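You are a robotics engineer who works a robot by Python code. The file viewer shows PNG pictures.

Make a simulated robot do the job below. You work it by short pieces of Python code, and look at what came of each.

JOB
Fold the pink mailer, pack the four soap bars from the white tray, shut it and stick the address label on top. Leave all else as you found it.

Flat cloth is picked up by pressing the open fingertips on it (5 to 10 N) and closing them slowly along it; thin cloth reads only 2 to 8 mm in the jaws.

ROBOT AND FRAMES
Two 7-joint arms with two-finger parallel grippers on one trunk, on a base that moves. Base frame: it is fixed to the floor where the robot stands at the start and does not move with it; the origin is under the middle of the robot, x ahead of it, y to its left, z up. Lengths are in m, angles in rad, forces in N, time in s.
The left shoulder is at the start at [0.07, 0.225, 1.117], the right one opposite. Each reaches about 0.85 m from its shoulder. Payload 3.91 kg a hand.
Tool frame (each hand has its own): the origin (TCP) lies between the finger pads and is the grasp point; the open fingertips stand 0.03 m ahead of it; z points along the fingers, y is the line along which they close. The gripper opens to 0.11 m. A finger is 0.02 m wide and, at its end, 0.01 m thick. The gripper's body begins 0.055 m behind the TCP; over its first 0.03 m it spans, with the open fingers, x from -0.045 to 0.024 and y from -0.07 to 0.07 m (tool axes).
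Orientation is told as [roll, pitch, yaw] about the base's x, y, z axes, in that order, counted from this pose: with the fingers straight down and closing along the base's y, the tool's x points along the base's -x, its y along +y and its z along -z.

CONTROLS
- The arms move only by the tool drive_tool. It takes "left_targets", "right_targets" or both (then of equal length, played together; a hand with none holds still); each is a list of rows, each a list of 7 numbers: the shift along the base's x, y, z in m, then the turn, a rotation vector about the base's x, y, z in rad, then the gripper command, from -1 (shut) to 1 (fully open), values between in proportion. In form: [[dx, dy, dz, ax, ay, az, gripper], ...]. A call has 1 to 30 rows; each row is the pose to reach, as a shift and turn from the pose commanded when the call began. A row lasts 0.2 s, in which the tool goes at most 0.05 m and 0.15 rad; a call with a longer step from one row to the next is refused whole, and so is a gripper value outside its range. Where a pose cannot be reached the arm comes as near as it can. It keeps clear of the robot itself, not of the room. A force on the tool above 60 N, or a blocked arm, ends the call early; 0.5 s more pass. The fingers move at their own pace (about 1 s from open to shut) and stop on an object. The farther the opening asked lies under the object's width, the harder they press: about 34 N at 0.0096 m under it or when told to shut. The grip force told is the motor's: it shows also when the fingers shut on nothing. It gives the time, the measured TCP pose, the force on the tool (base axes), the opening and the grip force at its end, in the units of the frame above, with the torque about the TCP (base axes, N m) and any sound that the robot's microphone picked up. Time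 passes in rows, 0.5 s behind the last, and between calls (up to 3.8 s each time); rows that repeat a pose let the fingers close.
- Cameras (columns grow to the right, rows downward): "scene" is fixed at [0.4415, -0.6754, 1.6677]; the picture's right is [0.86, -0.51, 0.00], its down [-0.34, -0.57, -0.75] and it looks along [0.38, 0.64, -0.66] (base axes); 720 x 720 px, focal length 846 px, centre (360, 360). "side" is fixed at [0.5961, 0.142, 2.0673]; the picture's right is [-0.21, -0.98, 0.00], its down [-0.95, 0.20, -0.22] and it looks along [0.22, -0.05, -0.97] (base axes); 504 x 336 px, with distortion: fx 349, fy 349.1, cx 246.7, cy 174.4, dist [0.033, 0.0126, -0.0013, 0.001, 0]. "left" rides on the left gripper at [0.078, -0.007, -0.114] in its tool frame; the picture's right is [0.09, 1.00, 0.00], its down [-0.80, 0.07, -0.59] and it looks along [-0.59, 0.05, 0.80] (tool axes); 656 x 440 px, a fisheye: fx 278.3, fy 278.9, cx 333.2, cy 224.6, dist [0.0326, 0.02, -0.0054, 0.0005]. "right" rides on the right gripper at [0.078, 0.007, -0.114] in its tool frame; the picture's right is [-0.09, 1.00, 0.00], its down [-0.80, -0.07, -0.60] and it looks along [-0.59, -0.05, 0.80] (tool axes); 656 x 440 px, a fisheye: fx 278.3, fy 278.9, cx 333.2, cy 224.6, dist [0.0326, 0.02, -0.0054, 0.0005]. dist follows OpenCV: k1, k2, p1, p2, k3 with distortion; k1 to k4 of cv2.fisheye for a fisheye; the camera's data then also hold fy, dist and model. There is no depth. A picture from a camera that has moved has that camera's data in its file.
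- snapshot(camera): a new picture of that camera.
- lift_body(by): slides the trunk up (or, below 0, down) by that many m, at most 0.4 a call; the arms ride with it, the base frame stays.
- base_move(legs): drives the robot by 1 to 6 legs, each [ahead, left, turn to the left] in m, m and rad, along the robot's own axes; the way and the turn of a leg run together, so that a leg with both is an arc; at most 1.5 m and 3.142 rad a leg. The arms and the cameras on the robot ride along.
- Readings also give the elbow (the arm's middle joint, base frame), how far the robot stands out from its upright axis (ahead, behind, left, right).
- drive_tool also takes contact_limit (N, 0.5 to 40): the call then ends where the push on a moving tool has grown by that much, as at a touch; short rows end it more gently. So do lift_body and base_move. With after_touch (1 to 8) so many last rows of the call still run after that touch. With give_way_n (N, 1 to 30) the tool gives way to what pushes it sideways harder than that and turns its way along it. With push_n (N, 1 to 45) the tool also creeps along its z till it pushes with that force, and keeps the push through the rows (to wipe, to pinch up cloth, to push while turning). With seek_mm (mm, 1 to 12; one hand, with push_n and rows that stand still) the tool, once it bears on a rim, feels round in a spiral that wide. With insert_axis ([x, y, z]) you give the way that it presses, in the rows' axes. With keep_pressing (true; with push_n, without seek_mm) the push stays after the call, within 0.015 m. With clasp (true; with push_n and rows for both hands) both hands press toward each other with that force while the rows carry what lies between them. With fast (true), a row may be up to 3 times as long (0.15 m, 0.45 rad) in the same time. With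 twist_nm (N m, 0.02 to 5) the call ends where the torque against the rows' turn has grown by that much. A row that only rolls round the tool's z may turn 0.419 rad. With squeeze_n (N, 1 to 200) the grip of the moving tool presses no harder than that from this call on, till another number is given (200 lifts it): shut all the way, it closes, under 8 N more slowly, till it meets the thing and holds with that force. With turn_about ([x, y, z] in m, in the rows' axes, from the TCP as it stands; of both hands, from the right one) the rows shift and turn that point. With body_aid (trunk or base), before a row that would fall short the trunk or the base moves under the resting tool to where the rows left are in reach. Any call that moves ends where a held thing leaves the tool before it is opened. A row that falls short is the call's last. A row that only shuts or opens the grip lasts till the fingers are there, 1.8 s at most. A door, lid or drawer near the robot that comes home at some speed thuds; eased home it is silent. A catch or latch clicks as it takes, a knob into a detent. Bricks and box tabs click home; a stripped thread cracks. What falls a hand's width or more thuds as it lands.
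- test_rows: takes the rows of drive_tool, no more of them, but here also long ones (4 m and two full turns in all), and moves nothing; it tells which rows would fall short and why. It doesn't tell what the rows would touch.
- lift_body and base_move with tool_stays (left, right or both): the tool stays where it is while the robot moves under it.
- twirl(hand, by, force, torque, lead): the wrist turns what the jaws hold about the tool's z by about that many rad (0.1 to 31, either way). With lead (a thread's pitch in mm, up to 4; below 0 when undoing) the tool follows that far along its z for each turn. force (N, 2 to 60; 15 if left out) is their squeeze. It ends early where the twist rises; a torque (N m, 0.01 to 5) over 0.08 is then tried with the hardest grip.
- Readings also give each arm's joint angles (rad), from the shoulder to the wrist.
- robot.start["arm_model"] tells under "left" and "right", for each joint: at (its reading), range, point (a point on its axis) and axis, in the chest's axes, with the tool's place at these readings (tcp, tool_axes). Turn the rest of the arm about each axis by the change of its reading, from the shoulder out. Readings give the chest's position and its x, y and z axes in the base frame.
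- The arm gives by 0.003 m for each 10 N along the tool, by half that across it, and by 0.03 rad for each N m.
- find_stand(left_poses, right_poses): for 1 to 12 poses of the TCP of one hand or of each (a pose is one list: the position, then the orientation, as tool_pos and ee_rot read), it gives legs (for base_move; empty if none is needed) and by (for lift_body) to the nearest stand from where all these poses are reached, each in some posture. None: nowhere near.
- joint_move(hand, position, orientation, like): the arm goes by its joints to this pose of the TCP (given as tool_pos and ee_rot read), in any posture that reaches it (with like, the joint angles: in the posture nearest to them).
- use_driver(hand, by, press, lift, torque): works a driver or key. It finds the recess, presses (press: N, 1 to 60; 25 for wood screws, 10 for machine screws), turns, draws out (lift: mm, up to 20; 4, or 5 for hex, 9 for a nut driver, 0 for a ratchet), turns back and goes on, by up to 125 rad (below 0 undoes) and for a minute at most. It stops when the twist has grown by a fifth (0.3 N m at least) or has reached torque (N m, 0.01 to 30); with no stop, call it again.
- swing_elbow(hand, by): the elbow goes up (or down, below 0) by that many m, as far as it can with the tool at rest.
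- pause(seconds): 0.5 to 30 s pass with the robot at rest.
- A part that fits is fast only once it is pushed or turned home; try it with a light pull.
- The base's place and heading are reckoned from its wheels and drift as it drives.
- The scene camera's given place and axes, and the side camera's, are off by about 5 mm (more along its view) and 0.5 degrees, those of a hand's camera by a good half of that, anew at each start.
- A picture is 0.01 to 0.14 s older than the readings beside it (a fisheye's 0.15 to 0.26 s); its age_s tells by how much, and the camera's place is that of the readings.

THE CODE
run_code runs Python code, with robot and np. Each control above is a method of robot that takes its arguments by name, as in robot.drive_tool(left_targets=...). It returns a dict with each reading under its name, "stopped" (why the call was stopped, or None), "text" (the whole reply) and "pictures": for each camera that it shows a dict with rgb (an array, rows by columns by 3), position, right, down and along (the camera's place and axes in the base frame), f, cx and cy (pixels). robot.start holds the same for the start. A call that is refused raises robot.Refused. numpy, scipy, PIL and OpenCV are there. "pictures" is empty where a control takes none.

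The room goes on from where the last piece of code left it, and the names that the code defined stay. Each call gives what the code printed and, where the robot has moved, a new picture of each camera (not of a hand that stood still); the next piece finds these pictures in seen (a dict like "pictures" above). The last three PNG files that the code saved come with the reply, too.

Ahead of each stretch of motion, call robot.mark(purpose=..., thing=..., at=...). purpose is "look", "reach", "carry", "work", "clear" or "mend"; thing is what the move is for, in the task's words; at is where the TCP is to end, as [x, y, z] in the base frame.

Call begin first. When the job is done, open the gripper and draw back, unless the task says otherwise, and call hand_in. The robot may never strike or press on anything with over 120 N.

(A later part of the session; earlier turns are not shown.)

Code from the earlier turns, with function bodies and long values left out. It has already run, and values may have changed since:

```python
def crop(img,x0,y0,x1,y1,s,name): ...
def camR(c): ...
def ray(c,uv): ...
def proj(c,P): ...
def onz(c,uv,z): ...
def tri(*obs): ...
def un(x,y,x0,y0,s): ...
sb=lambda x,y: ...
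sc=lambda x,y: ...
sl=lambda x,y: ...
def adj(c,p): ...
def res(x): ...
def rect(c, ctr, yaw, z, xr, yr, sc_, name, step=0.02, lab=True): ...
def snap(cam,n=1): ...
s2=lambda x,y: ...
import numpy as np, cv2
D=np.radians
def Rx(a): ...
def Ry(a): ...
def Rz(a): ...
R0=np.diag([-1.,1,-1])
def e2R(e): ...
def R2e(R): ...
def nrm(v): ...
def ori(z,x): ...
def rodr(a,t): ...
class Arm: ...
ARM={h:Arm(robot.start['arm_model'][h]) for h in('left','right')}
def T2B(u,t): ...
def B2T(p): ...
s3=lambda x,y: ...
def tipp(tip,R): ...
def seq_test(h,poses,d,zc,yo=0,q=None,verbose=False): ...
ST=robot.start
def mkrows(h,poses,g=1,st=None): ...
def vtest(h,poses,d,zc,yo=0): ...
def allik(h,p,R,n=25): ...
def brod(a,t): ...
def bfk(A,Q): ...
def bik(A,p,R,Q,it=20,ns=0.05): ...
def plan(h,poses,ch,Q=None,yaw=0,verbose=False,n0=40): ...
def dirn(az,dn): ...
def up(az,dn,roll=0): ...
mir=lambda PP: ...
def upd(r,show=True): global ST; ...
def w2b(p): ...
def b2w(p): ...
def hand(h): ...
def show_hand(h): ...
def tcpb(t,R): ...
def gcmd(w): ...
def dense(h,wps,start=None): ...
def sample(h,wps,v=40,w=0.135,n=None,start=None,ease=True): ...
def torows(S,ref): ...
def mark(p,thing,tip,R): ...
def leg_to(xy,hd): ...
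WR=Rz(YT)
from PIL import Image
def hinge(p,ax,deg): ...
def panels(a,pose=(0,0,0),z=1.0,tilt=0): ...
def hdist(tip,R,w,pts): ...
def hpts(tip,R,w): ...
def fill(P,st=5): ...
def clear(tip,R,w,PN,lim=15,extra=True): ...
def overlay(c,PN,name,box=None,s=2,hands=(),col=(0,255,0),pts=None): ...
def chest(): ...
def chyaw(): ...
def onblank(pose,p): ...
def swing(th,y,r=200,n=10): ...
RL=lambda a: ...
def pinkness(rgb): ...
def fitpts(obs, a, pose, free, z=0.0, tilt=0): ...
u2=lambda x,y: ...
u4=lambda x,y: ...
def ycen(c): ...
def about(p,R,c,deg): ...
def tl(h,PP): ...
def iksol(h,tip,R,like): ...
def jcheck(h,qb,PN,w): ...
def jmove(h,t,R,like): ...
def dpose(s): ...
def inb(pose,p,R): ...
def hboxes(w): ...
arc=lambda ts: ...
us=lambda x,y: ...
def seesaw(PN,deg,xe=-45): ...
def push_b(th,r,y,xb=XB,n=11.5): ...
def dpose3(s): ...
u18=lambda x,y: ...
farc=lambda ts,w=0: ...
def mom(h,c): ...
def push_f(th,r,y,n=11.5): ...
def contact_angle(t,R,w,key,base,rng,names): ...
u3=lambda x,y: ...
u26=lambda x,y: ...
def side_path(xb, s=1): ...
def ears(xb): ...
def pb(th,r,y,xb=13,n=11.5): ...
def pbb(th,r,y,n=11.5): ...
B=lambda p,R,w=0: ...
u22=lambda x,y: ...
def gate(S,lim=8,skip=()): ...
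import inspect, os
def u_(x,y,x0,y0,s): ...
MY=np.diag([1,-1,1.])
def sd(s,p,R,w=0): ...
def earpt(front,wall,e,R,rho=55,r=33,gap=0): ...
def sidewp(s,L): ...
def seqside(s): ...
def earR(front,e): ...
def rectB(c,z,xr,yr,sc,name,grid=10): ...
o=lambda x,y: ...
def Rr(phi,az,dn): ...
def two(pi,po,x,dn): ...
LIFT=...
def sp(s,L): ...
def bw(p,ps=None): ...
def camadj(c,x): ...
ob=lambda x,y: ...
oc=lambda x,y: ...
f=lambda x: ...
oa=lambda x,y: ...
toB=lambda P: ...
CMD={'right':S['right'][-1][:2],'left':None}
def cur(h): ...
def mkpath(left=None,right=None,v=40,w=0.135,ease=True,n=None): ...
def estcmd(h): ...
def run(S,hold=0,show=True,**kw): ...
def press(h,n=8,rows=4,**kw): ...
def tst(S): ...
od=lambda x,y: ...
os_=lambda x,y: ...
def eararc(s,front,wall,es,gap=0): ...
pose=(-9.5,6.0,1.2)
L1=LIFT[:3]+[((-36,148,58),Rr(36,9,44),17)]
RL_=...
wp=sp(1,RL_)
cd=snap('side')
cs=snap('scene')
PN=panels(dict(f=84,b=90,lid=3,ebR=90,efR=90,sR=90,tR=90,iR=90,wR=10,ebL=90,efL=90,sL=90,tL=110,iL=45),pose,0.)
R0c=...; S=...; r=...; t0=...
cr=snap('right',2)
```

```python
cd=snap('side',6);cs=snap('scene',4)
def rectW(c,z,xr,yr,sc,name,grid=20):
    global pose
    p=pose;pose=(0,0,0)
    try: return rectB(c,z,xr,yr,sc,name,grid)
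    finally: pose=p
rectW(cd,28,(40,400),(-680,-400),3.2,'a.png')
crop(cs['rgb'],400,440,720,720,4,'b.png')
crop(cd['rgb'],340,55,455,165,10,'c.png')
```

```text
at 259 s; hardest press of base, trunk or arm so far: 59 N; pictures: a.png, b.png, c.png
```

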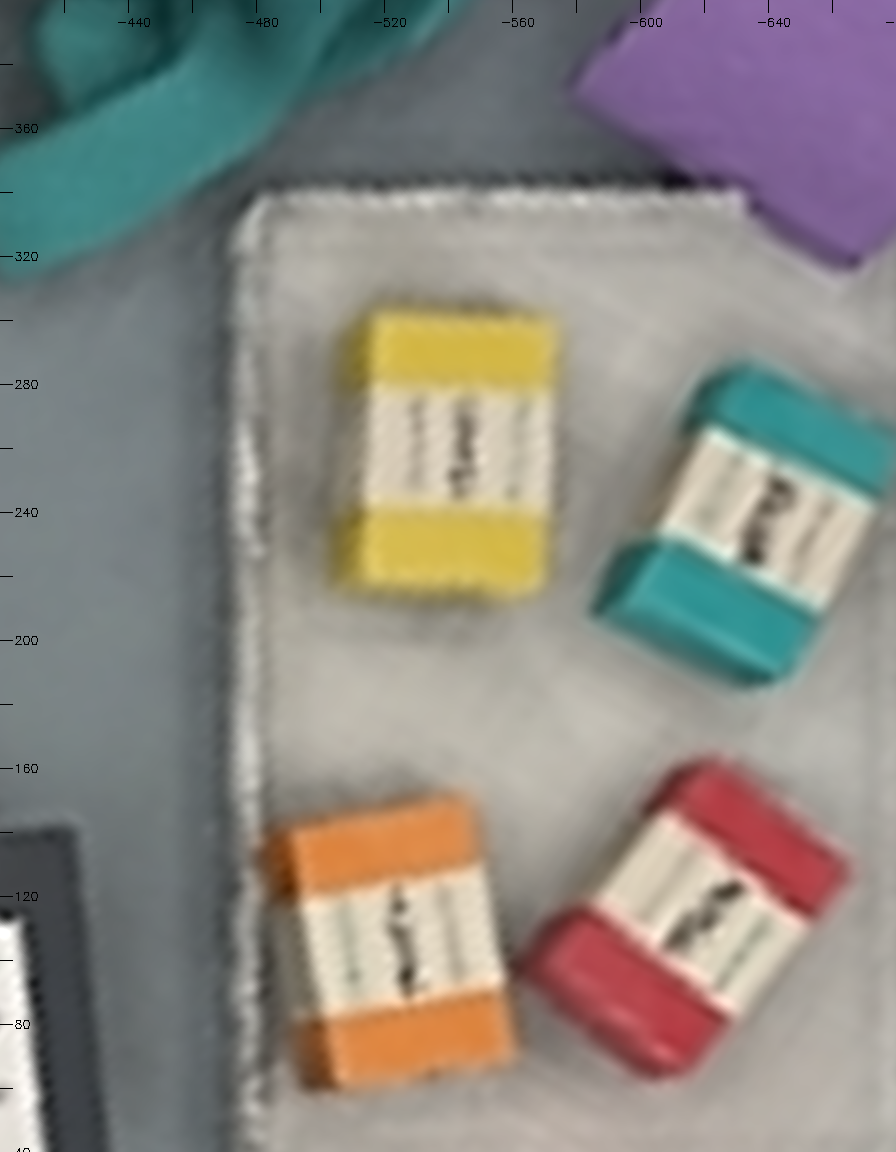

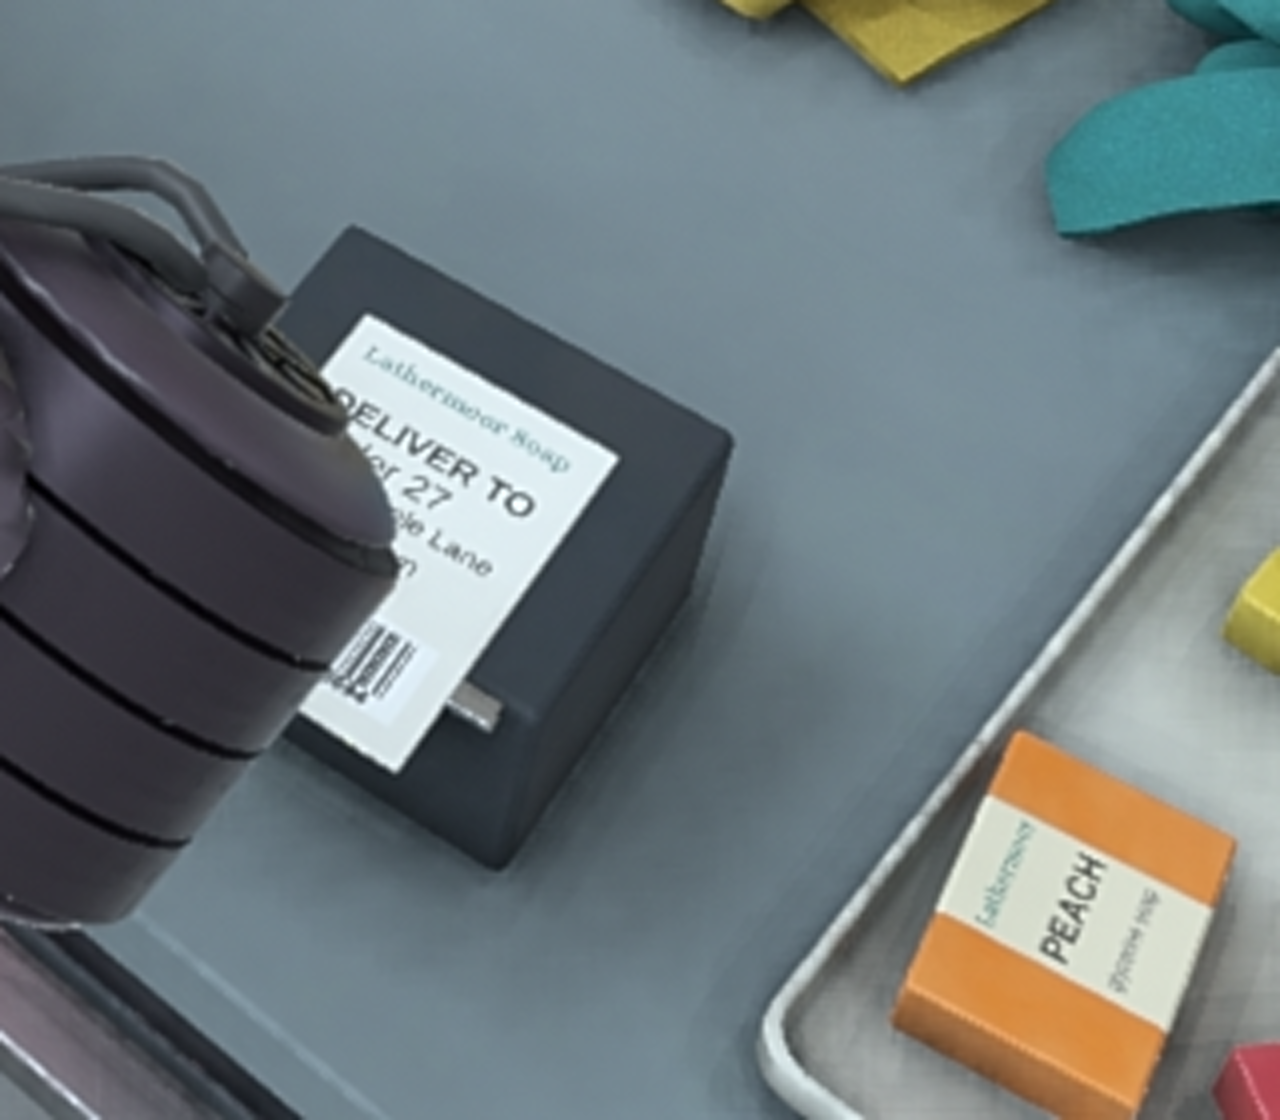

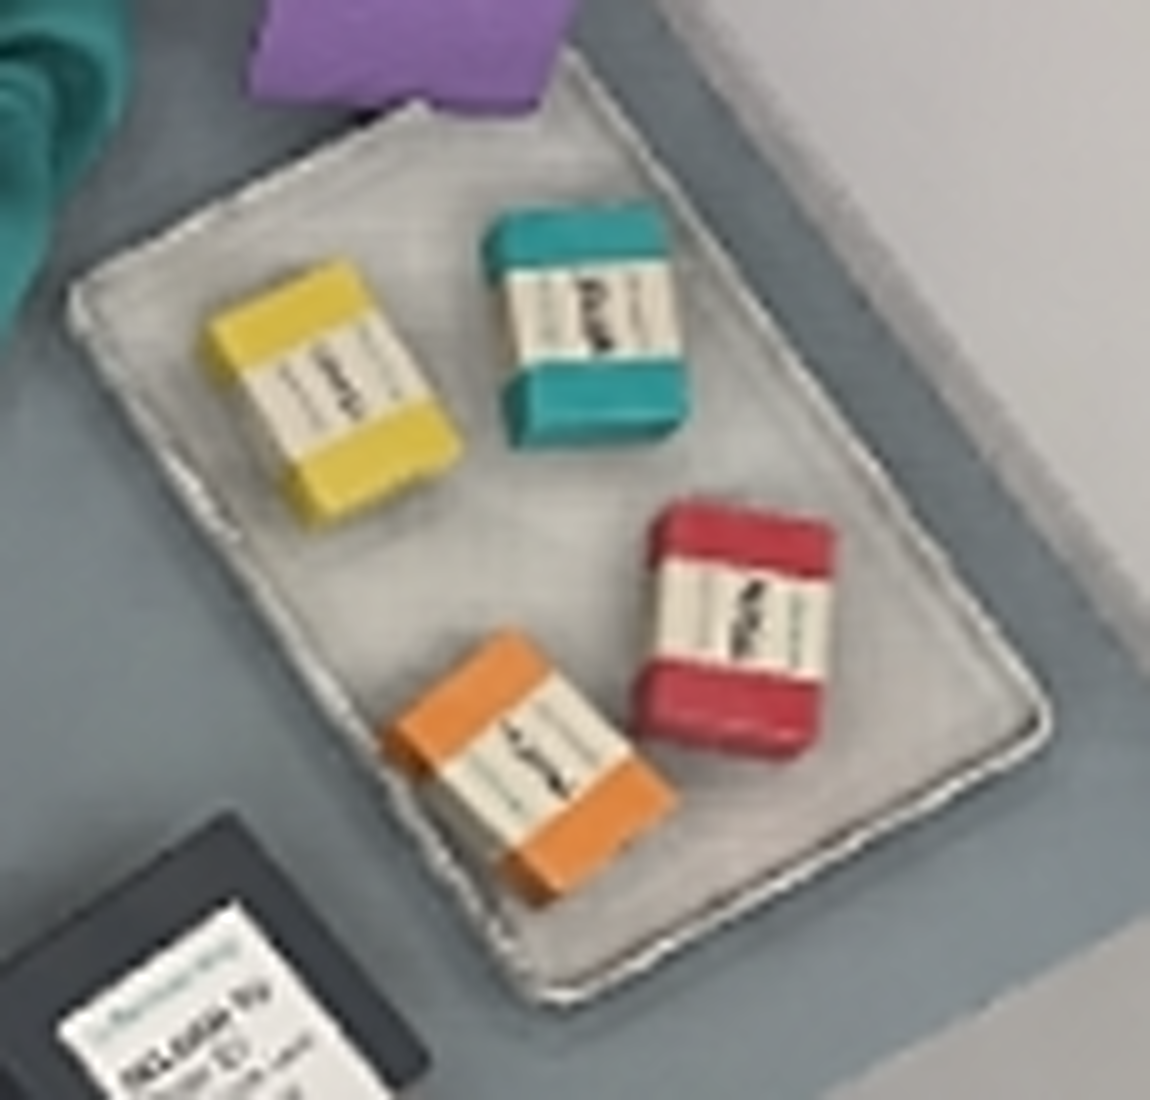

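```python
ob=lambda x,y:u_(x,y,400,440,4);oc=lambda x,y:u_(x,y,340,55,10)
def tri2(*obs):
    Aa=np.zeros((3,3));bb=np.zeros(3)
    for c,uv in obs:
        d=np.ravel(ray(c,uv));d=d/np.linalg.norm(d);M=np.eye(3)-np.outer(d,d);Aa+=M;bb+=M@np.array(c['position'])
    p=np.linalg.solve(Aa,bb);return b2w(p),[round(float(np.linalg.norm(proj(c,p)[0]-uv)),1) for c,uv in obs]
C=[tri2((cs,ob(*a)),(cd,oc(*b))) for a,b in[((1018,729),(402,728)),((1238,842),(518,622)),((1146,1098),(682,803)),((904,990),(556,897))]]
for c in C: print(c[0].round(1),c[1])
P=np.array([c[0] for c in C]);print([np.linalg.norm(P[i]-P[(i+1)%4]).round(1) for i in range(4)])
print('label',[tri2((cs,ob(*a)),(cd,oc(*b))) for a,b in[((369,313),(57,1025)),((620,458),(236,902))]])
# bottom corner of the orange bar
dd=np.ravel(ray(cs,ob(893,1023)));o_=b2w(cs['position']);dd=WR.T@dd
zs=np.arange(-5,20,.5);Q=np.array([o_+dd*(z-o_[2])/dd[2] for z in zs]);print('bottom',Q[np.argmin(np.linalg.norm(Q[:,:2]-P[3,:2],axis=1))].round(1))
import glob,json
L_=[f for f in sorted(glob.glob('pics/*_left.json'),key=lambda s:int(os.path.basename(s).split('_')[0]))]
for f in L_[-40:]:
    j=json.load(open(f));print(os.path.basename(f),b2w(j['position']).round(),end='; ')
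```

```text
[ 139.1 -494.9   23.1] [0.5, 0.1]
[ 151.5 -552.    21.4] [1.6, 0.4]
[  69.5 -565.1   24.1] [2.2, 0.6]
[  60.8 -509.9   16.4] [0.2, 0.1]
[np.float64(58.4), np.float64(83.1), np.float64(56.4), np.float64(80.0)]
label [(array([  99.3531, -311.0941,   70.9338]), [0.2, 0.1]), (array([ 106.9976, -386.9447,   69.9231]), [0.1, 0.0])]
bottom [  60.9 -510.3   -0. ]
332_left.json [ 39.  64. 160.]; 335_left.json [ 39.  64. 160.]; 337_left.json [ 39.  64. 160.]; 340_left.json [ 41.  63. 159.]; 341_left.json [ 41.  63. 159.]; 344_left.json [ 41.  63. 159.]; 352_left.json [ 40.  64. 160.]; 356_left.json [ 40.  64. 160.]; 358_left.json [ 40.  64. 160.]; 360_left.json [ 40.  64. 160.]; 362_left.json [ 40.  64. 160.]; 365_left.json [ 40.  64. 160.]; 367_left.json [-107.   30.  213.]; 370_left.json [-107.   30.  213.]; 373_left.json [235. 155. 345.]; 376_left.json [235. 155. 345.]; 378_left.json [ 88. 164. 361.]; 382_left.json [ 88. 164. 361.]; 388_left.json [ 88. 165. 361.]; 392_left.json [ 88. 165. 361.]; 394_left.json [ 86. 167. 360.]; 398_left.json [ 86. 167. 360.]; 401_left.json [ 87. 166. 360.]; 404_left.json [ 87. 165. 361.]; 412_left.json [ 87. 165. 361.]; 413_left.json [ 87. 165. 361.]; 419_left.json [ 88. 165. 361.]; 430_left.json [ 88. 165. 361.]; 432_left.json [  7. 117. 199.]; 434_left.json [  7. 117. 199.]; 436_left.json [ 11. 103. 195.]; 438_left.json [ 11. 103. 195.]; 442_left.json [-49. 108. 202.]; 444_left.json [-49. 108. 202.]; 459_left.json [-154.  211.  103.]; 464_left.json [-99. 256. 175.]; 465_left.json [-99. 256. 175.]; 471_left.json [ 10. 118. 172.]; 472_left.json [ 10. 118. 172.]; 477_left.json [ 10. 129. 167.];
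at 259 s; hardest press of base, trunk or arm so far: 59 N; pictures: none, as the robot has not moved
```

```python
def onw(c,uv,z):
    d=WR.T@np.ravel(ray(c,uv));o=b2w(c['position']);return o+d*(z-o[2])/d[2]
SO={}
for n,pts,z in[('orange',[(402,728),(518,622),(682,803),(556,897)],22.5),('yellow',[(212,325),(342,258),(462,440),(327,512)],23),('teal',[(500,212),(662,198),(690,405),(528,420)],25),('red',[(668,500),(840,520),(820,735),(650,716)],25)]:
    P=np.array([onw(cd,oc(*p),z) for p in pts]);u=(P[0]-P[3]+P[1]-P[2])/2;v=(P[0]-P[1]+P[3]-P[2])/2
    ang=np.degrees(np.arctan2(u[1]-v[0]*.7,u[0]+v[1]*.7));SO[n]=(P.mean(0),ang);print(n,P.mean(0).round(1),round(ang,1),np.linalg.norm(u).round(1),np.linalg.norm(v).round(1))
def ldpic(f):
    j=json.load(open(f));j={k:(np.array(v) if isinstance(v,list) else v) for k,v in j.items()};j['rgb']=np.array(Image.open(f[:-5]+'.png'))[...,:3];return j
def soapbox(c,ang,z0=0,z1=23,L=82,Wd=56):
    q=np.array([[L/2,Wd/2],[L/2,-Wd/2],[-L/2,-Wd/2],[-L/2,Wd/2]])@Rz(D(ang))[:2,:2].T+c[:2]
    return np.c_[q,np.full(4,z0)],np.c_[q,np.full(4,z1)]
PS={}
for n,(c,a) in SO.items(): PS[n+'0'],PS[n+'1']=soapbox(c,a)
c1=ldpic('pics/373_left.json');overlay(c1,PS,'a.png',(230,20,380,90),8)
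overlay(cd,PS,'b.png',(340,55,455,165),10);overlay(cs,PS,'c.png',(560,500,720,720),5)
def RS_(yaw,tilt=10): return Rz(D(yaw))@Ry(D(-tilt))@R0
for ch in[(-0.375,-0.009,0.55),(-0.375,-0.009,0.45),(-0.375,-0.009,0.40),(-0.375,-0.009,0.35),(-0.375,-0.009,0.30)]:
    for sg in(-90,90):
        res_=[]
        for n,(c,a) in SO.items():
            Q=[('hi',(c[0],c[1],130),RS_(a+sg)),('pick',(c[0],c[1],8),RS_(a+sg))]
            x=plan('right',Q,ch,None,chyaw());res_.append((n,x[0],float(x[1]),x[2][-1].round(1).tolist()[4:]))
        print(ch[2],sg,res_)
```

```text
orange [ 105.  -529.7   22.5] 9.0 82.2 58.7
yellow [ 261.3 -546.6   23. ] -1.4 81.5 56.4
teal [ 240.1 -642.6   25. ] -25.8 81.9 58.5
red [ 115.1 -621.3   25. ] -38.1 82.9 59.3
0.55 -90 [('orange', [], 0.33, [0.9, -0.1, -1.1]), ('yellow', [('hi', 8), ('pick', 57)], 0.22, [-0.0, -1.2, 1.3]), ('teal', [('hi', 51), ('pick', 96)], 0.04, [-0.0, -1.1, 1.5]), ('red', [], 0.14, [-0.0, -1.1, 1.7])]
0.55 90 [('orange', [], 0.21, [-0.9, 0.7, -0.3]), ('yellow', [('hi', 43), ('pick', 88)], 0.02, [-0.0, -1.2, -2.2]), ('teal', [('hi', 64), ('pick', 107)], 0.02, [-0.3, 0.9, 0.9]), ('red', [('pick', 5)], 0.02, [-0.0, 1.0, 1.3])]
0.45 -90 [('orange', [], 0.31, [1.0, 0.1, -1.4]), ('yellow', [('pick', 15)], 0.02, [-0.0, -1.2, 1.2]), ('teal', [('hi', 28), ('pick', 57)], 0.04, [-0.0, -1.2, 1.5]), ('red', [], 0.34, [1.0, 0.6, -0.5])]
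0.45 90 [('orange', [], 0.26, [1.2, 0.4, 1.7]), ('yellow', [('hi', 19), ('pick', 49)], 0.02, [-0.0, -1.3, -2.1]), ('teal', [('hi', 50), ('pick', 82)], 0.32, [-0.0, -1.4, -1.9]), ('red', [], 0.11, [-1.0, 0.7, 0.4])]
0.4 -90 [('orange', [], 0.31, [1.0, 0.2, -1.5]), ('yellow', [], 0.21, [-0.0, -1.3, 1.2]), ('teal', [('hi', 22), ('pick', 43)], 0.04, [-0.0, -1.3, 1.5]), ('red', [], 0.4, [1.0, 0.6, -0.6])]
0.4 90 [('orange', [], 0.27, [1.1, 0.5, 1.6]), ('yellow', [('hi', 13), ('pick', 35)], 0.02, [-0.0, -1.4, -2.1]), ('teal', [('hi', 41), ('pick', 64)], 0.02, [-0.0, -1.4, -1.8]), ('red', [], 0.03, [1.0, 0.7, 2.3])]
0.35 -90 [('orange', [], 0.31, [1.0, 0.2, -1.6]), ('yellow', [], 0.24, [-0.4, -1.5, 1.6]), ('teal', [('hi', 20), ('pick', 32)], 0.04, [-0.0, -1.4, 1.5]), ('red', [], 0.41, [1.0, 0.6, -0.7])]
0.35 90 [('orange', [], 0.28, [1.1, 0.6, 1.5]), ('yellow', [('hi', 11), ('pick', 23)], 0.02, [-0.0, -1.5, -2.1]), ('teal', [('hi', 37), ('pick', 52)], 0.02, [-0.0, -1.4, -1.8]), ('red', [], 0.1, [-0.2, 0.9, 1.2])]
0.3 -90 [('orange', [], 0.31, [1.0, 0.3, -1.6]), ('yellow', [], 0.14, [0.3, -1.6, 0.9]), ('teal', [('hi', 22), ('pick', 26)], 0.02, [-0.0, -1.4, 1.5]), ('red', [], 0.41, [1.0, 0.7, -0.8])]
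0.3 90 [('orange', [], 0.27, [1.1, 0.7, 1.5]), ('yellow', [('hi', 14), ('pick', 18)], 0.13, [0.0, -1.7, -2.1]), ('teal', [('hi', 37), ('pick', 43)], 0.02, [-0.0, -1.5, -1.8]), ('red', [], 0.22, [-0.6, 0.9, 0.9])]
at 259 s; hardest press of base, trunk or arm so far: 59 N; pictures: a.png, b.png, c.png
```

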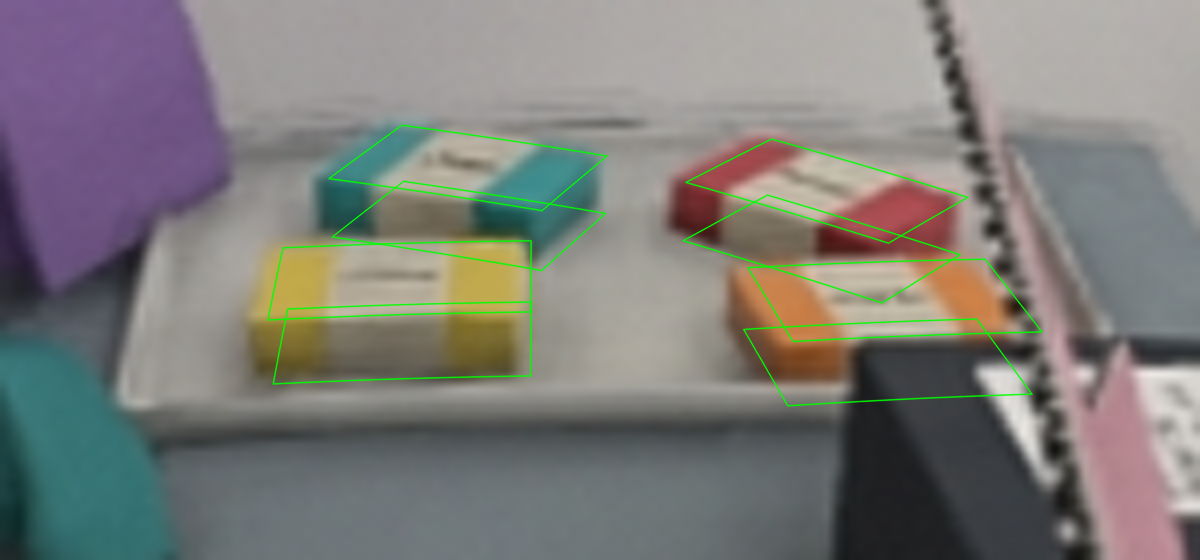

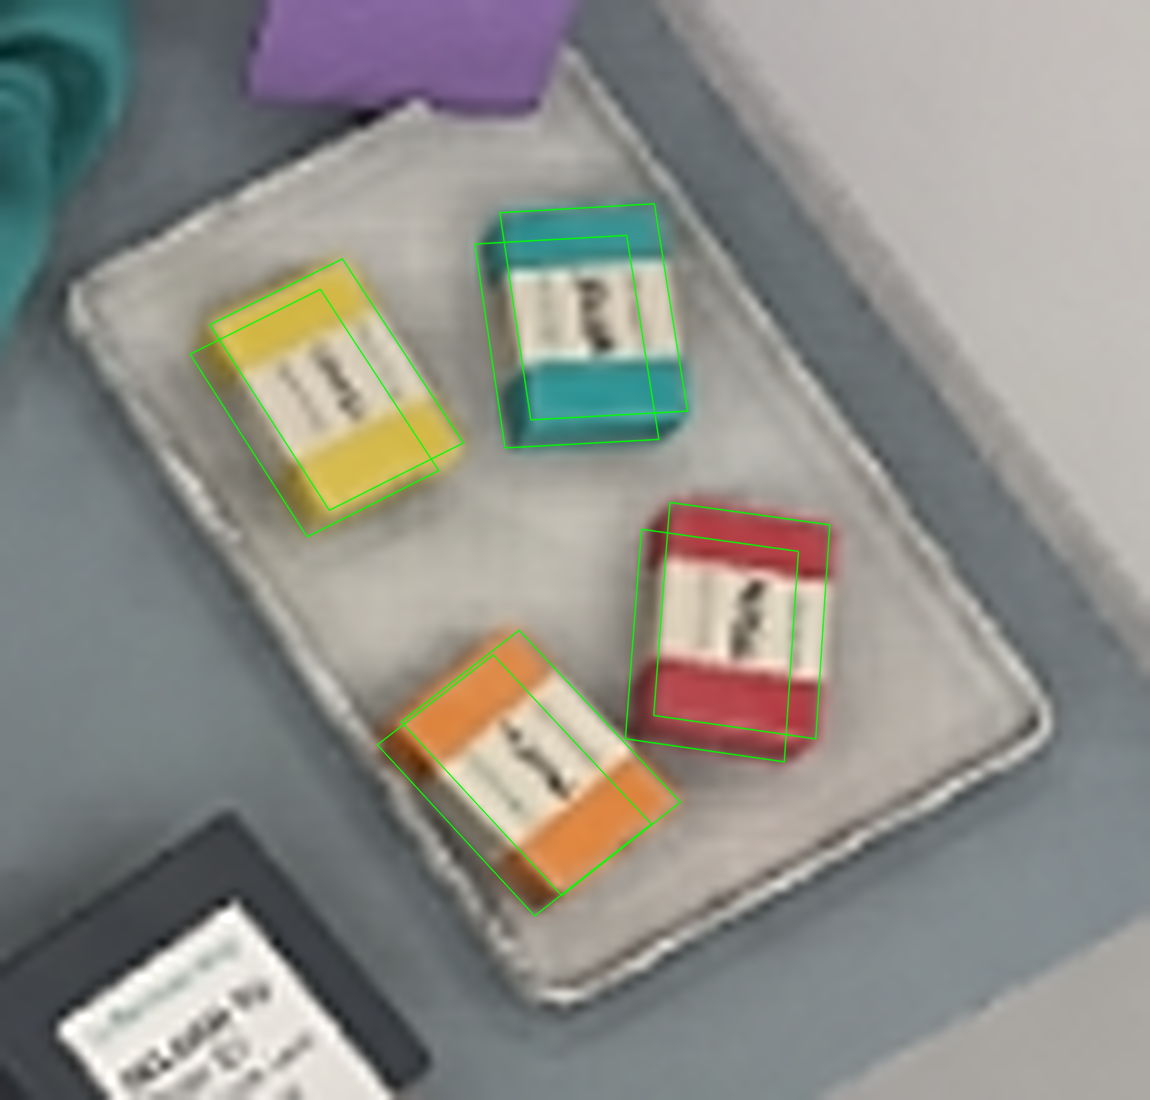

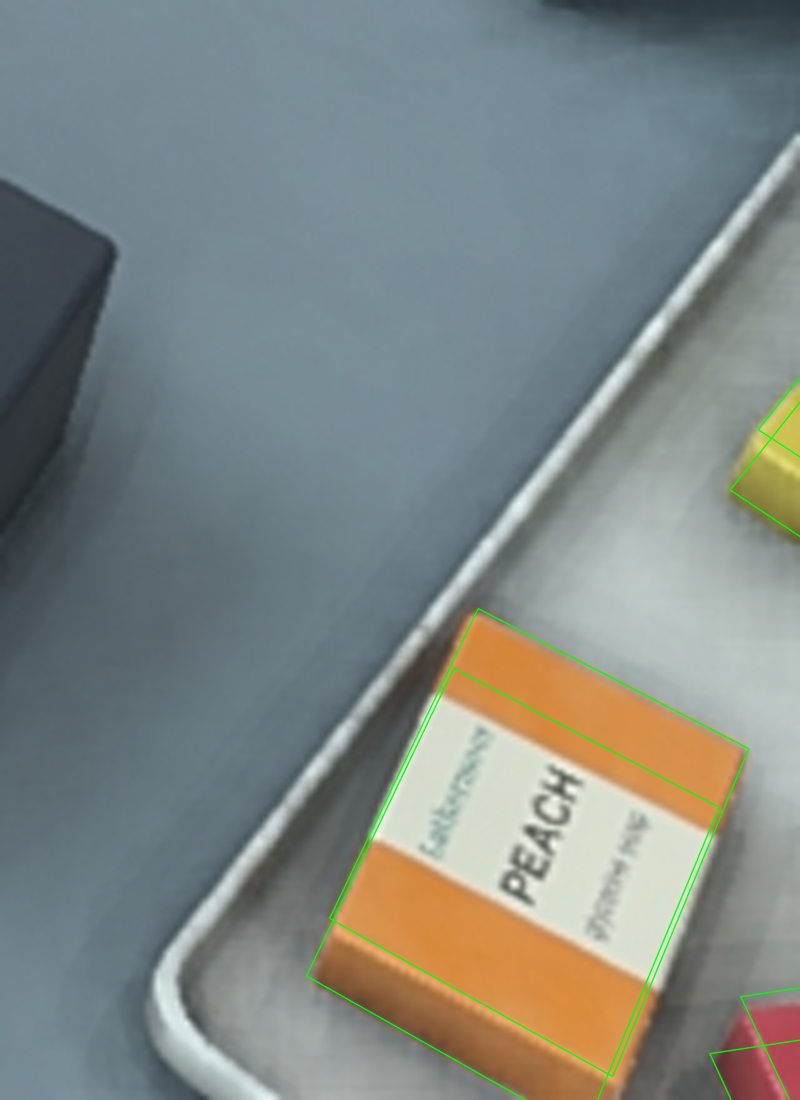

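```python
BX=(110,-60,0)
def seqsoap(BX,order=(('orange',36,50),('red',36,-50),('yellow',-25,50),('teal',-25,-50)),tilt=10):
    Q=[]
    for n,x,y in order:
        c,a=SO[n];Rp=RS_(a-90,tilt);pb_=onblank(BX,(x,y,0));Rb=RS_(BX[2],tilt)
        Q+=[(n+'hi',(c[0]-5,c[1]+15,110),Rp),(n,(c[0],c[1],8),Rp),('up',(c[0]-10,c[1]+40,130),Rp),('over',pb_+[-15,0,125],Rb),('put',pb_+[0,0,8],Rb),('out',pb_+[-15,0,110],Rb)]
    return Q
for ch in[(-0.375,-0.10,0.40),(-0.375,-0.13,0.45),(-0.375,-0.13,0.40),(-0.375,-0.13,0.35),(-0.35,-0.13,0.40),(-0.375,-0.15,0.42)]:
    hold=inb(BX,np.array([-15,-117,8.]),up(0,73))
    pre=[('hold',*hold),('a',hold[0]+[-20,0,100],hold[1]),('b',(70,-280,150),RS_(90,0)),('c',(80,-400,150),RS_(0,5))]
    x=plan('right',pre+seqsoap(BX),ch,np.array(ST['right_joint angles']),chyaw())
    el=np.array([Rz(chyaw())@ARM['right'].fk(q)[2][3]+ch for q in x[2]])
    print(ch,x[0],x[1],'elbow minY',el[:,1].min().round(2))
ch=(-0.375,-0.13,0.40);plan('right',pre+seqsoap(BX),ch,np.array(ST['right_joint angles']),chyaw(),True);
print(robot.start['arm_model']['right']['axis'],robot.start['arm_model']['right']['point'])
```

```text
(-0.375, -0.1, 0.4) [('orangehi', 86), ('orange', 75), ('up', 104), ('over', 103), ('redhi', 240), ('red', 208), ('up', 219), ('over', 264), ('put', 142), ('out', 171), ('yellowhi', 256), ('yellow', 56), ('up', 98), ('over', 531), ('put', 837), ('out', 839), ('tealhi', 845), ('over', 40), ('put', 7), ('out', 23)] 0.02 elbow minY -0.6
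(-0.375, -0.13, 0.45) [('orangehi', 87), ('orange', 71), ('up', 107), ('over', 104), ('redhi', 118), ('up', 31), ('over', 32), ('over', 4), ('over', 11)] 0.02 elbow minY -0.62
(-0.375, -0.13, 0.4) [('orangehi', 102), ('orange', 90), ('up', 120), ('over', 118), ('redhi', 306), ('red', 280), ('up', 260), ('over', 270), ('put', 195), ('yellowhi', 67), ('yellow', 15), ('up', 122), ('over', 699), ('put', 924), ('out', 580), ('tealhi', 858), ('teal', 270), ('over', 42), ('put', 5), ('out', 21)] 0.02 elbow minY -0.62
(-0.375, -0.13, 0.35) [('orangehi', 108), ('orange', 102), ('up', 132), ('over', 131), ('redhi', 404), ('red', 364), ('up', 283), ('over', 253), ('put', 385), ('out', 706), ('yellowhi', 853), ('yellow', 32), ('up', 128), ('over', 707), ('put', 834), ('out', 805), ('tealhi', 859), ('teal', 205), ('up', 2), ('over', 341), ('put', 321), ('out', 326)] 0.02 elbow minY -0.62
(-0.35, -0.13, 0.4) [('orangehi', 107), ('orange', 94), ('up', 125), ('over', 124), ('redhi', 152), ('red', 27), ('up', 68), ('over', 68), ('out', 12), ('yellowhi', 21), ('up', 10), ('over', 43), ('out', 13), ('tealhi', 38), ('up', 5), ('over', 48), ('put', 11), ('out', 26)] 0.02 elbow minY -0.64
(-0.375, -0.15, 0.42) [('orangehi', 107), ('orange', 92), ('up', 125), ('over', 123), ('redhi', 136), ('red', 13), ('up', 54), ('over', 54), ('over', 22), ('tealhi', 20), ('over', 30), ('out', 6)] 0.02 elbow minY -0.65
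hold 0 [ 1.3   0.41 -1.61  1.73 -1.37 -0.55 -0.31] elbow [-0.04 -0.46  0.33]
a 0 [ 1.81  0.39 -1.86  1.96 -1.3  -0.16 -0.02] elbow [-0.03 -0.45  0.46]
b 0 [ 2.06  0.62 -2.04  1.91 -1.27  0.32  1.24] elbow [-0.08 -0.52  0.51]
c 0 [ 2.04  1.   -2.02  1.95 -1.38  0.15  2.48] elbow [-0.15 -0.6   0.47]
orangehi 102 [ 1.51  1.17 -1.55  1.45 -1.45 -0.03  2.98] elbow [-0.18 -0.62  0.39]
orange 90 [ 0.58  0.98 -0.57  1.43 -1.45 -0.62  2.98] elbow [-0.2  -0.6   0.26]
up 120 [ 1.73  1.13 -1.79  1.46 -1.45  0.1   2.98] elbow [-0.17 -0.62  0.42]
over 118 [ 1.73 -0.21 -1.74  1.11 -1.41  0.06  2.89] elbow [-0.02 -0.28  0.44]
put 0 [ 1.41 -0.26 -1.72  0.87 -1.31 -0.21  2.68] elbow [-0.03 -0.26  0.35]
out 0 [ 1.66 -0.21 -1.7   1.09 -1.43 -0.02  2.86] elbow [-0.02 -0.28  0.42]
redhi 306 [ 1.93  0.44 -2.31  0.54 -1.45  0.71  2.98] elbow [-0.05 -0.47  0.49]
red 280 [ 1.33  0.4  -2.3   0.05 -1.45  0.69  2.98] elbow [-0.04 -0.46  0.32]
up 260 [ 1.49  0.3  -2.55  0.05 -1.45  1.37  2.98] elbow [-0.02 -0.43  0.36]
over 270 [ 1.78 -0.38 -1.26  0.05 -1.45 -0.3   1.77] elbow [-0.05 -0.23  0.46]
put 195 [ 1.31  0.11 -1.54  1.24 -1.4  -0.39  2.65] elbow [-0.02 -0.37  0.33]
out 0 [ 1.68  0.14 -1.72  1.46 -1.4  -0.04  2.89] elbow [-0.01 -0.38  0.43]
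yellowhi 67 [ 1.55  0.2  -2.28  0.05 -1.45  0.57  2.98] elbow [-0.01 -0.4   0.38]
yellow 15 [ 1.4   0.24 -1.82  0.05 -1.34  0.11  2.98] elbow [-0.02 -0.41  0.35]
up 122 [ 1.54  0.08 -2.55  0.05 -1.45  1.1   2.98] elbow [-0.01 -0.37  0.38]
over 699 [ 2.68 -0.38 -0.95  0.05 -1.45 -0.32  1.32] elbow [-0.2  -0.23  0.65]
put 924 [ 2.95 -0.38 -0.86  0.05 -1.45 -0.01  1.26] elbow [-0.27 -0.23  0.67]
out 580 [ 2.4  -0.38 -0.71  0.05 -1.45 -0.6   1.42] elbow [-0.14 -0.23  0.61]
tealhi 858 [ 1.47  0.27 -2.    0.05 -1.45  0.36  2.98] elbow [-0.02 -0.42  0.36]
teal 270 [ 1.12  0.48 -0.08  0.27 -0.63 -1.4   2.23] elbow [-0.06 -0.49  0.3 ]
up 0 [ 0.98  0.33  0.34  0.86 -0.78 -1.98  2.29] elbow [-0.07 -0.46  0.26]
over 42 [ 0.32 -0.04 -0.69  1.92  0.15 -1.99  0.56] elbow [-0.2  -0.33  0.12]
put 5 [ 0.25 -0.05 -0.68  1.7   0.06 -1.8   0.61] elbow [-0.22 -0.33  0.12]
out 21 [ 0.25 -0.15 -0.57  1.9  -0.18 -1.99  0.74] elbow [-0.22 -0.3   0.12]
[[0.0, -1.0, 0.0016], [-0.9963, -0.0001, -0.0861], [-0.0702, -0.5768, 0.8139], [-0.2938, 0.7916, 0.5357], [0.2451, -0.4793, 0.8427], [0.8874, 0.4611, 0.0041], [0.0058, -0.0021, -1.0]] [[0.0662, -0.1533, 0.0007], [0.0662, -0.2233, 0.0008], [0.0599, -0.2752, 0.074], [0.0642, -0.3923, 0.2494], [0.3325, -0.2939, 0.2511], [0.3617, -0.3499, 0.2107], [0.3621, -0.35, 0.1557]]
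at 259 s; hardest press of base, trunk or arm so far: 59 N; pictures: none, as the robot has not moved
```

```python
def Pl(g,u,y,d): return np.array([76-u*np.sin(D(g))-d*np.cos(D(g)),y,75+u*np.cos(D(g))-d*np.sin(D(g))])
def inB(BX,s,p,R):
    p=np.array(p,float)
    if s<0: p,R=MY@p,MY@R@MY
    return inb(BX,p,R)
def seqsoap(BX,dn=62):
    Q=[]
    for n,y,z in(('red',38,0),('orange',-38,0),('yellow',38,23),('teal',-38,23)):
        c,a=SO[n];Rp=up(a,dn);pb_=onblank(BX,(15,y,z));Rb=up(BX[2],dn)
        Q+=[(n+'hi',(c[0]-35,c[1]+20,110),Rp),(n,(c[0],c[1],8),Rp),('up',(c[0]-30,c[1]+40,125),Rp),('over',onblank(BX,(0,y,115)),Rb),('put',pb_+[0,0,8],Rb),('out',onblank(BX,(-5,y,110)),Rb)]
    return Q
def seqwing(BX,s):
    Q=[('w0',*inB(BX,s,Pl(0,85,165,-20),up(-105,15))),('w45',*inB(BX,s,Pl(0,85,143,9),up(-110,15))),('w95',*inB(BX,s,Pl(0,85,102,21),up(-112,15)))]
    Q+=[('g%d'%g,*inB(BX,s,Pl(g,90,102,21),Ry(D(-g))@up(-112,15))) for g in(25,52)]
    return Q
def flapR(phi): return Ry(D(-phi))@up(-90,0,180)
def seqL(BX):
    h=inb(BX,np.array([-15,117,8.]),up(0,73))
    Q=[('hold',*h),('a',h[0]+[-20,30,110],h[1]),('b',*inB(BX,1,(30,190,230),Rx(D(-70))@up(0,90)))]
    Q+=[('f%d'%p,*inB(BX,1,Pl(0,150+48*np.cos(D(p)),88,48*np.sin(D(p))),flapR(p))) for p in(0,70,140)]
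    Q+=seqwing(BX,1)+[('shut',*inB(BX,1,Pl(90,110,80,-3),up(-90,55)))]
    return Q
def seqR(BX,az=25,roll=90):
    h=inb(BX,np.array([-15,-117,8.]),up(0,73))
    Q=[('hold',*h),('a',h[0]+[-20,-30,110],h[1])]+seqsoap(BX)+[('v',*inB(BX,-1,(20,215,160),up(-70,35)))]+seqwing(BX,-1)
    Q+=[('fl',*inB(BX,-1,(-125,60,150),up(-55,30))),('fl2',*inB(BX,-1,(-75,60,92),up(-55,30)))]
    Rl=up(6+az,0,roll)
    Q+=[('lpre',np.array([3,-365,71])-50*Rl[:,2],Rl),('label',(3,-365,71),Rl),('lup',(-40,-330,130),Rl),('lput',onblank(BX,(-42,-4,88)),Ry(D(7))@Rz(D(-6))@Rl)]
    return Q
for ch in[(-0.375,-0.009,0.40),(-0.375,-0.009,0.46)]:
    for X_ in(60,90,120):
        BX=(X_,-10,0)
        a=plan('right',seqR(BX),ch,np.array(ST['right_joint angles']),chyaw());b=plan('left',seqL(BX),ch,np.array(ST['left_joint angles']),chyaw())
        print(ch[2],X_,a[:2],b[:2])
```

```text
0.4 60 ([('g52', 8), ('fl', 51), ('fl2', 18)], np.float64(0.02)) ([('g52', 10)], np.float64(0.02))
0.4 90 ([('fl', 32)], np.float64(0.02)) ([], np.float64(0.02))
0.4 120 ([('fl', 11)], np.float64(0.02)) ([], np.float64(0.03))
0.46 60 ([('g52', 13), ('fl', 10)], np.float64(0.02)) ([('g52', 15)], np.float64(0.02))
0.46 90 ([], np.float64(0.02)) ([], np.float64(0.02))
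0.46 120 ([], np.float64(0.05)) ([], np.float64(0.06))
at 259 s; hardest press of base, trunk or arm so far: 59 N; pictures: none, as the robot has not moved
```

```python
BX=(120,-10,0);ch=(-0.375,-0.009,0.45)
a=plan('right',seqR(BX),ch,np.array(ST['right_joint angles']),chyaw(),True);print()
b=plan('left',seqL(BX),ch,np.array(ST['left_joint angles']),chyaw(),True)
# tray rim, wall
for nm,p in[('rim FL',(545,1000)),('rim FR',(1048,722)),('rim BL',(72,300)),('rim BR',(572,50))]: print(nm,onw(cd,oc(*p),16).round())
print('wall foot',[onw(cd,oc(*p),-2.5).round() for p in[(660,10),(1140,660)]])
print('rim z',tri2((cs,ob(766,1040)),(cd,oc(540,995))))
```

```text
hold 0 [ 0.91  0.61 -1.26  1.7  -1.31 -0.77 -0.72] elbow [-0.11 -0.39  0.3 ]
a 0 [ 1.47  0.77 -1.62  2.01 -1.38 -0.39 -0.37] elbow [-0.08 -0.43  0.43]
redhi 0 [ 1.27  1.61 -1.54  1.66 -0.92 -0.32 -0.92] elbow [-0.3  -0.53  0.45]
red 0 [ 1.03  1.36 -1.54  1.33 -0.66 -0.27 -1.  ] elbow [-0.24 -0.52  0.41]
up 0 [ 1.11  1.6  -1.33  1.72 -0.99 -0.35 -0.86] elbow [-0.3  -0.53  0.45]
over 0 [ 1.68  0.08 -1.91  1.68 -1.24 -0.41  0.02] elbow [-0.01 -0.24  0.48]
put 0 [ 1.38  0.07 -1.94  1.45 -1.06 -0.61 -0.24] elbow [-0.02 -0.24  0.39]
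out 0 [ 1.59  0.11 -1.83  1.68 -1.31 -0.5  -0.01] elbow [-0.01 -0.25  0.45]
orangehi 0 [ 1.24  1.72 -1.56  1.81 -0.77  0.02 -1.66] elbow [-0.34 -0.53  0.46]
orange 0 [ 1.    1.47 -1.58  1.49 -0.51  0.06 -1.71] elbow [-0.27 -0.53  0.42]
up 0 [ 1.06  1.72 -1.35  1.87 -0.79 -0.   -1.59] elbow [-0.33 -0.53  0.47]
over 0 [ 1.52  0.39 -1.74  1.85 -1.33 -0.58 -0.15] elbow [-0.03 -0.33  0.43]
put 0 [ 1.31  0.36 -1.84  1.63 -1.02 -0.72 -0.42] elbow [-0.03 -0.32  0.37]
out 0 [ 1.53  0.38 -1.78  1.86 -1.31 -0.58 -0.13] elbow [-0.03 -0.33  0.44]
yellowhi 0 [ 1.35  1.21 -1.54  1.23 -0.89 -0.03 -1.55] elbow [-0.19 -0.51  0.42]
yellow 0 [ 1.16  0.92 -1.54  0.74 -0.7   0.12 -1.69] elbow [-0.13 -0.46  0.37]
up 0 [ 1.29  1.2  -1.41  1.27 -0.96 -0.09 -1.54] elbow [-0.19 -0.51  0.42]
over 0 [ 1.6   0.1  -1.83  1.67 -1.3  -0.48 -0.02] elbow [-0.01 -0.25  0.46]
put 0 [ 1.43  0.08 -1.91  1.49 -1.11 -0.59 -0.2 ] elbow [-0.01 -0.24  0.4 ]
out 0 [ 1.6   0.1  -1.84  1.68 -1.3  -0.49 -0.01] elbow [-0.01 -0.25  0.45]
tealhi 0 [ 1.33  1.22 -1.52  1.08 -0.91 -0.13 -1.3 ] elbow [-0.2  -0.51  0.42]
teal 0 [ 1.15  0.85 -1.53  0.45 -0.72  0.08 -1.46] elbow [-0.12 -0.45  0.37]
up 0 [ 1.27  1.22 -1.37  1.14 -0.99 -0.21 -1.29] elbow [-0.2  -0.51  0.42]
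over 0 [ 1.57  0.38 -1.8   1.85 -1.29 -0.55 -0.13] elbow [-0.03 -0.33  0.45]
put 0 [ 1.4   0.35 -1.88  1.68 -1.07 -0.66 -0.33] elbow [-0.03 -0.32  0.4 ]
out 0 [ 1.57  0.37 -1.81  1.87 -1.29 -0.56 -0.11] elbow [-0.03 -0.33  0.45]
v 0 [ 1.3   1.31 -1.62  1.74 -0.56  0.55 -2.21] elbow [-0.22 -0.52  0.42]
w0 0 [ 1.34  0.49 -2.    0.56 -0.23  1.67 -2.3 ] elbow [-0.05 -0.36  0.38]
w45 0 [ 1.38  0.55 -2.05  0.76 -0.11  1.61 -2.23] elbow [-0.05 -0.38  0.39]
w95 0 [ 1.39  0.54 -2.05  0.86 -0.05  1.53 -2.15] elbow [-0.05 -0.37  0.4 ]
g25 0 [ 1.6   0.73 -2.31  1.31  0.15  1.15 -2.44] elbow [-0.08 -0.42  0.45]
g52 0 [ 1.66  0.86 -2.42  1.57  0.16  0.8  -2.96] elbow [-0.11 -0.45  0.45]
fl 0 [ 0.96  1.39 -1.73  2.43  0.01 -0.24 -2.16] elbow [-0.25 -0.52  0.41]
fl2 0 [ 0.85  1.2  -1.65  2.16  0.02 -0.16 -2.18] elbow [-0.22 -0.51  0.37]
lpre 0 [-0.22  1.33 -1.26  1.48  1.39  0.6  -0.18] elbow [-0.33 -0.52  0.36]
label 0 [-0.18  1.32 -1.18  1.56  1.2   0.58 -0.28] elbow [-0.32 -0.52  0.36]
lup 0 [-0.3   1.52 -1.22  1.89  1.3   0.51 -0.42] elbow [-0.32 -0.53  0.42]
lput 0 [ 0.01  0.61 -1.16  1.91  0.71 -0.11 -1.18] elbow [-0.3  -0.39  0.19]

hold 0 [ 0.99  0.63 -1.36  1.72 -1.28 -0.72 -0.66] elbow [-0.09  0.38  0.31]
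a 0 [ 1.49  0.78 -1.65  2.03 -1.38 -0.39 -0.34] elbow [-0.08  0.41  0.43]
b 0 [ 1.29  1.12 -1.45  1.44 -0.84  1.02 -0.95] elbow [-0.16  0.48  0.41]
f0 0 [ 0.96  0.79 -0.96  1.26 -0.88  1.01  0.62] elbow [-0.12  0.42  0.33]
f70 0 [ 0.91  0.97 -1.17  1.49 -0.44  1.03 -0.36] elbow [-0.15  0.45  0.34]
f140 0 [ 1.01  0.89 -1.47  1.33 -0.14  1.12 -1.47] elbow [-0.13  0.44  0.34]
w0 0 [ 1.3   0.56 -1.98  0.63  0.16  1.63 -1.95] elbow [-0.05  0.36  0.37]
w45 0 [ 1.35  0.6  -2.05  0.79  0.24  1.59 -1.91] elbow [-0.06  0.37  0.38]
w95 0 [ 1.38  0.57 -2.09  0.88  0.28  1.51 -1.88] elbow [-0.05  0.36  0.39]
g25 0 [ 1.65  0.72 -2.43  1.32  0.35  1.12 -2.3 ] elbow [-0.07  0.4   0.45]
g52 0 [ 1.68  0.87 -2.45  1.59  0.18  0.79 -2.95] elbow [-0.1   0.44  0.46]
shut 0 [ 1.48  0.88 -1.88  1.78 -0.73  0.25 -2.22] elbow [-0.1   0.43  0.43]
rim FL [  31. -486.   16.]
rim FR [  32. -696.   16.]
rim BL [ 338. -485.   16.]
rim BR [ 333. -699.   16.]
wall foot [array([ 337., -750.,   -2.]), array([  37., -751.,   -2.])]
rim z (array([  33.7281, -490.7952,    4.3718]), [0.7, 0.2])
at 259 s; hardest press of base, trunk or arm so far: 59 N; pictures: none, as the robot has not moved
```

```python
hL,hR=hand('left'),hand('right');dv=np.array([129,-13,0.])
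W_={h:[(x[0]+[3,0,9],x[1],0),(x[0]+dv*0.93+[0,0,9],x[1],0),(x[0]+dv+[0,0,-0.5],x[1],0)] for h,x in(('left',hL),('right',hR))}
S=mkpath(**W_,v=18);tst(S)
mark('carry','pink mailer',*W_['right'][-1][:2])
r=run(S,hold=1,squeeze_n=20)
if not r['stopped']:
    W_={}
    for h in('left','right'):
        t,R=CMD[h];W_[h]=[(t,R,30)]*3+[(t-R[:,2]*d,R,30) for d in(10,35,65,92)]
    mark('clear','pink mailer',*W_['right'][-1][:2])
    r=run(W_,squeeze_n=200)
    if not r['stopped']: r=upd(robot.lift_body(by=-0.10,tool_stays='both'))
print(chest())
```

```text
left 10 rows / 1 : every row is in reach
right 10 rows / 1 : every row is in reach
t 261.6 stopped: None
   left joints allow a turn about the tool's z of : [2.793, -5.585]
   right joints allow a turn about the tool's z of : [5.236, -2.618]
   hardest press of base, trunk or arm so far : 59 N
   stops so far : 1, the hardest at 98 N
   left tip [107.2 105.9   5.7] z [ 0.29  0.01 -0.96] x [0.96 0.02 0.29] F [-1.9  1.1  0.7] T [-0.1  -0.31 -0.24] w 0.0091 gf 19.5 q [ 0.83  0.58 -1.44  1.5  -0.9  -0.78 -0.96]
   right tip [ 106.3 -128.6    5.1] z [ 0.29 -0.   -0.96] x [0.96 0.03 0.29] F [ 1.1 -1.9  3.9] T [ 0.03  0.52 -0.2 ] w 0.0091 gf 20.7 q [ 0.75  0.57 -1.33  1.49 -0.9  -0.81 -1.1 ]
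t 264.9 stopped: None
   left joints allow a turn about the tool's z of : [2.967, -3.84]
   right joints allow a turn about the tool's z of : [4.014, -2.793]
   hardest press of base, trunk or arm so far : 59 N
   stops so far : 1, the hardest at 98 N
   left tip [ 81.2 105.2  93.5] z [ 0.3   0.01 -0.95] x [0.95 0.02 0.3 ] F [ 0.3 -0.5 -0.5] T [ 0.01  0.02 -0.02] w 0.0303 gf 0.1 q [ 0.87  0.65 -1.31  1.79 -1.27 -0.83 -0.65]
   right tip [  79.  -126.2   94.6] z [ 0.29 -0.   -0.96] x [0.96 0.03 0.29] F [0.  0.4 0.1] T [-0.02 -0.02 -0.03] w 0.03 gf 0.0 q [ 0.78  0.63 -1.19  1.77 -1.32 -0.86 -0.76]
t 267.0 stopped: None
   hardest press of base, trunk or arm so far : 59 N
   stops so far : 1, the hardest at 98 N
   left tip [ 81.4 105.1  93.3] z [ 0.3   0.01 -0.95] x [0.95 0.02 0.3 ] F [ 0.8 -0.8  0.7] T [-0.02 -0.02  0.  ] w 0.0303 gf 0.1 q [ 1.31  0.67 -1.52  1.98 -1.46 -0.53 -0.27]
   right tip [  78.7 -126.1   95.1] z [ 0.29 -0.   -0.96] x [0.96 0.03 0.29] F [0.2 0.4 0.7] T [ 0.02  0.   -0.01] w 0.03 gf 0.1 q [ 1.28  0.67 -1.49  1.97 -1.47 -0.53 -0.36]
[-0.3716 -0.0093  0.4536]
at 267 s; hardest press of base, trunk or arm so far: 59 N; pictures: scene, right, left, side
```

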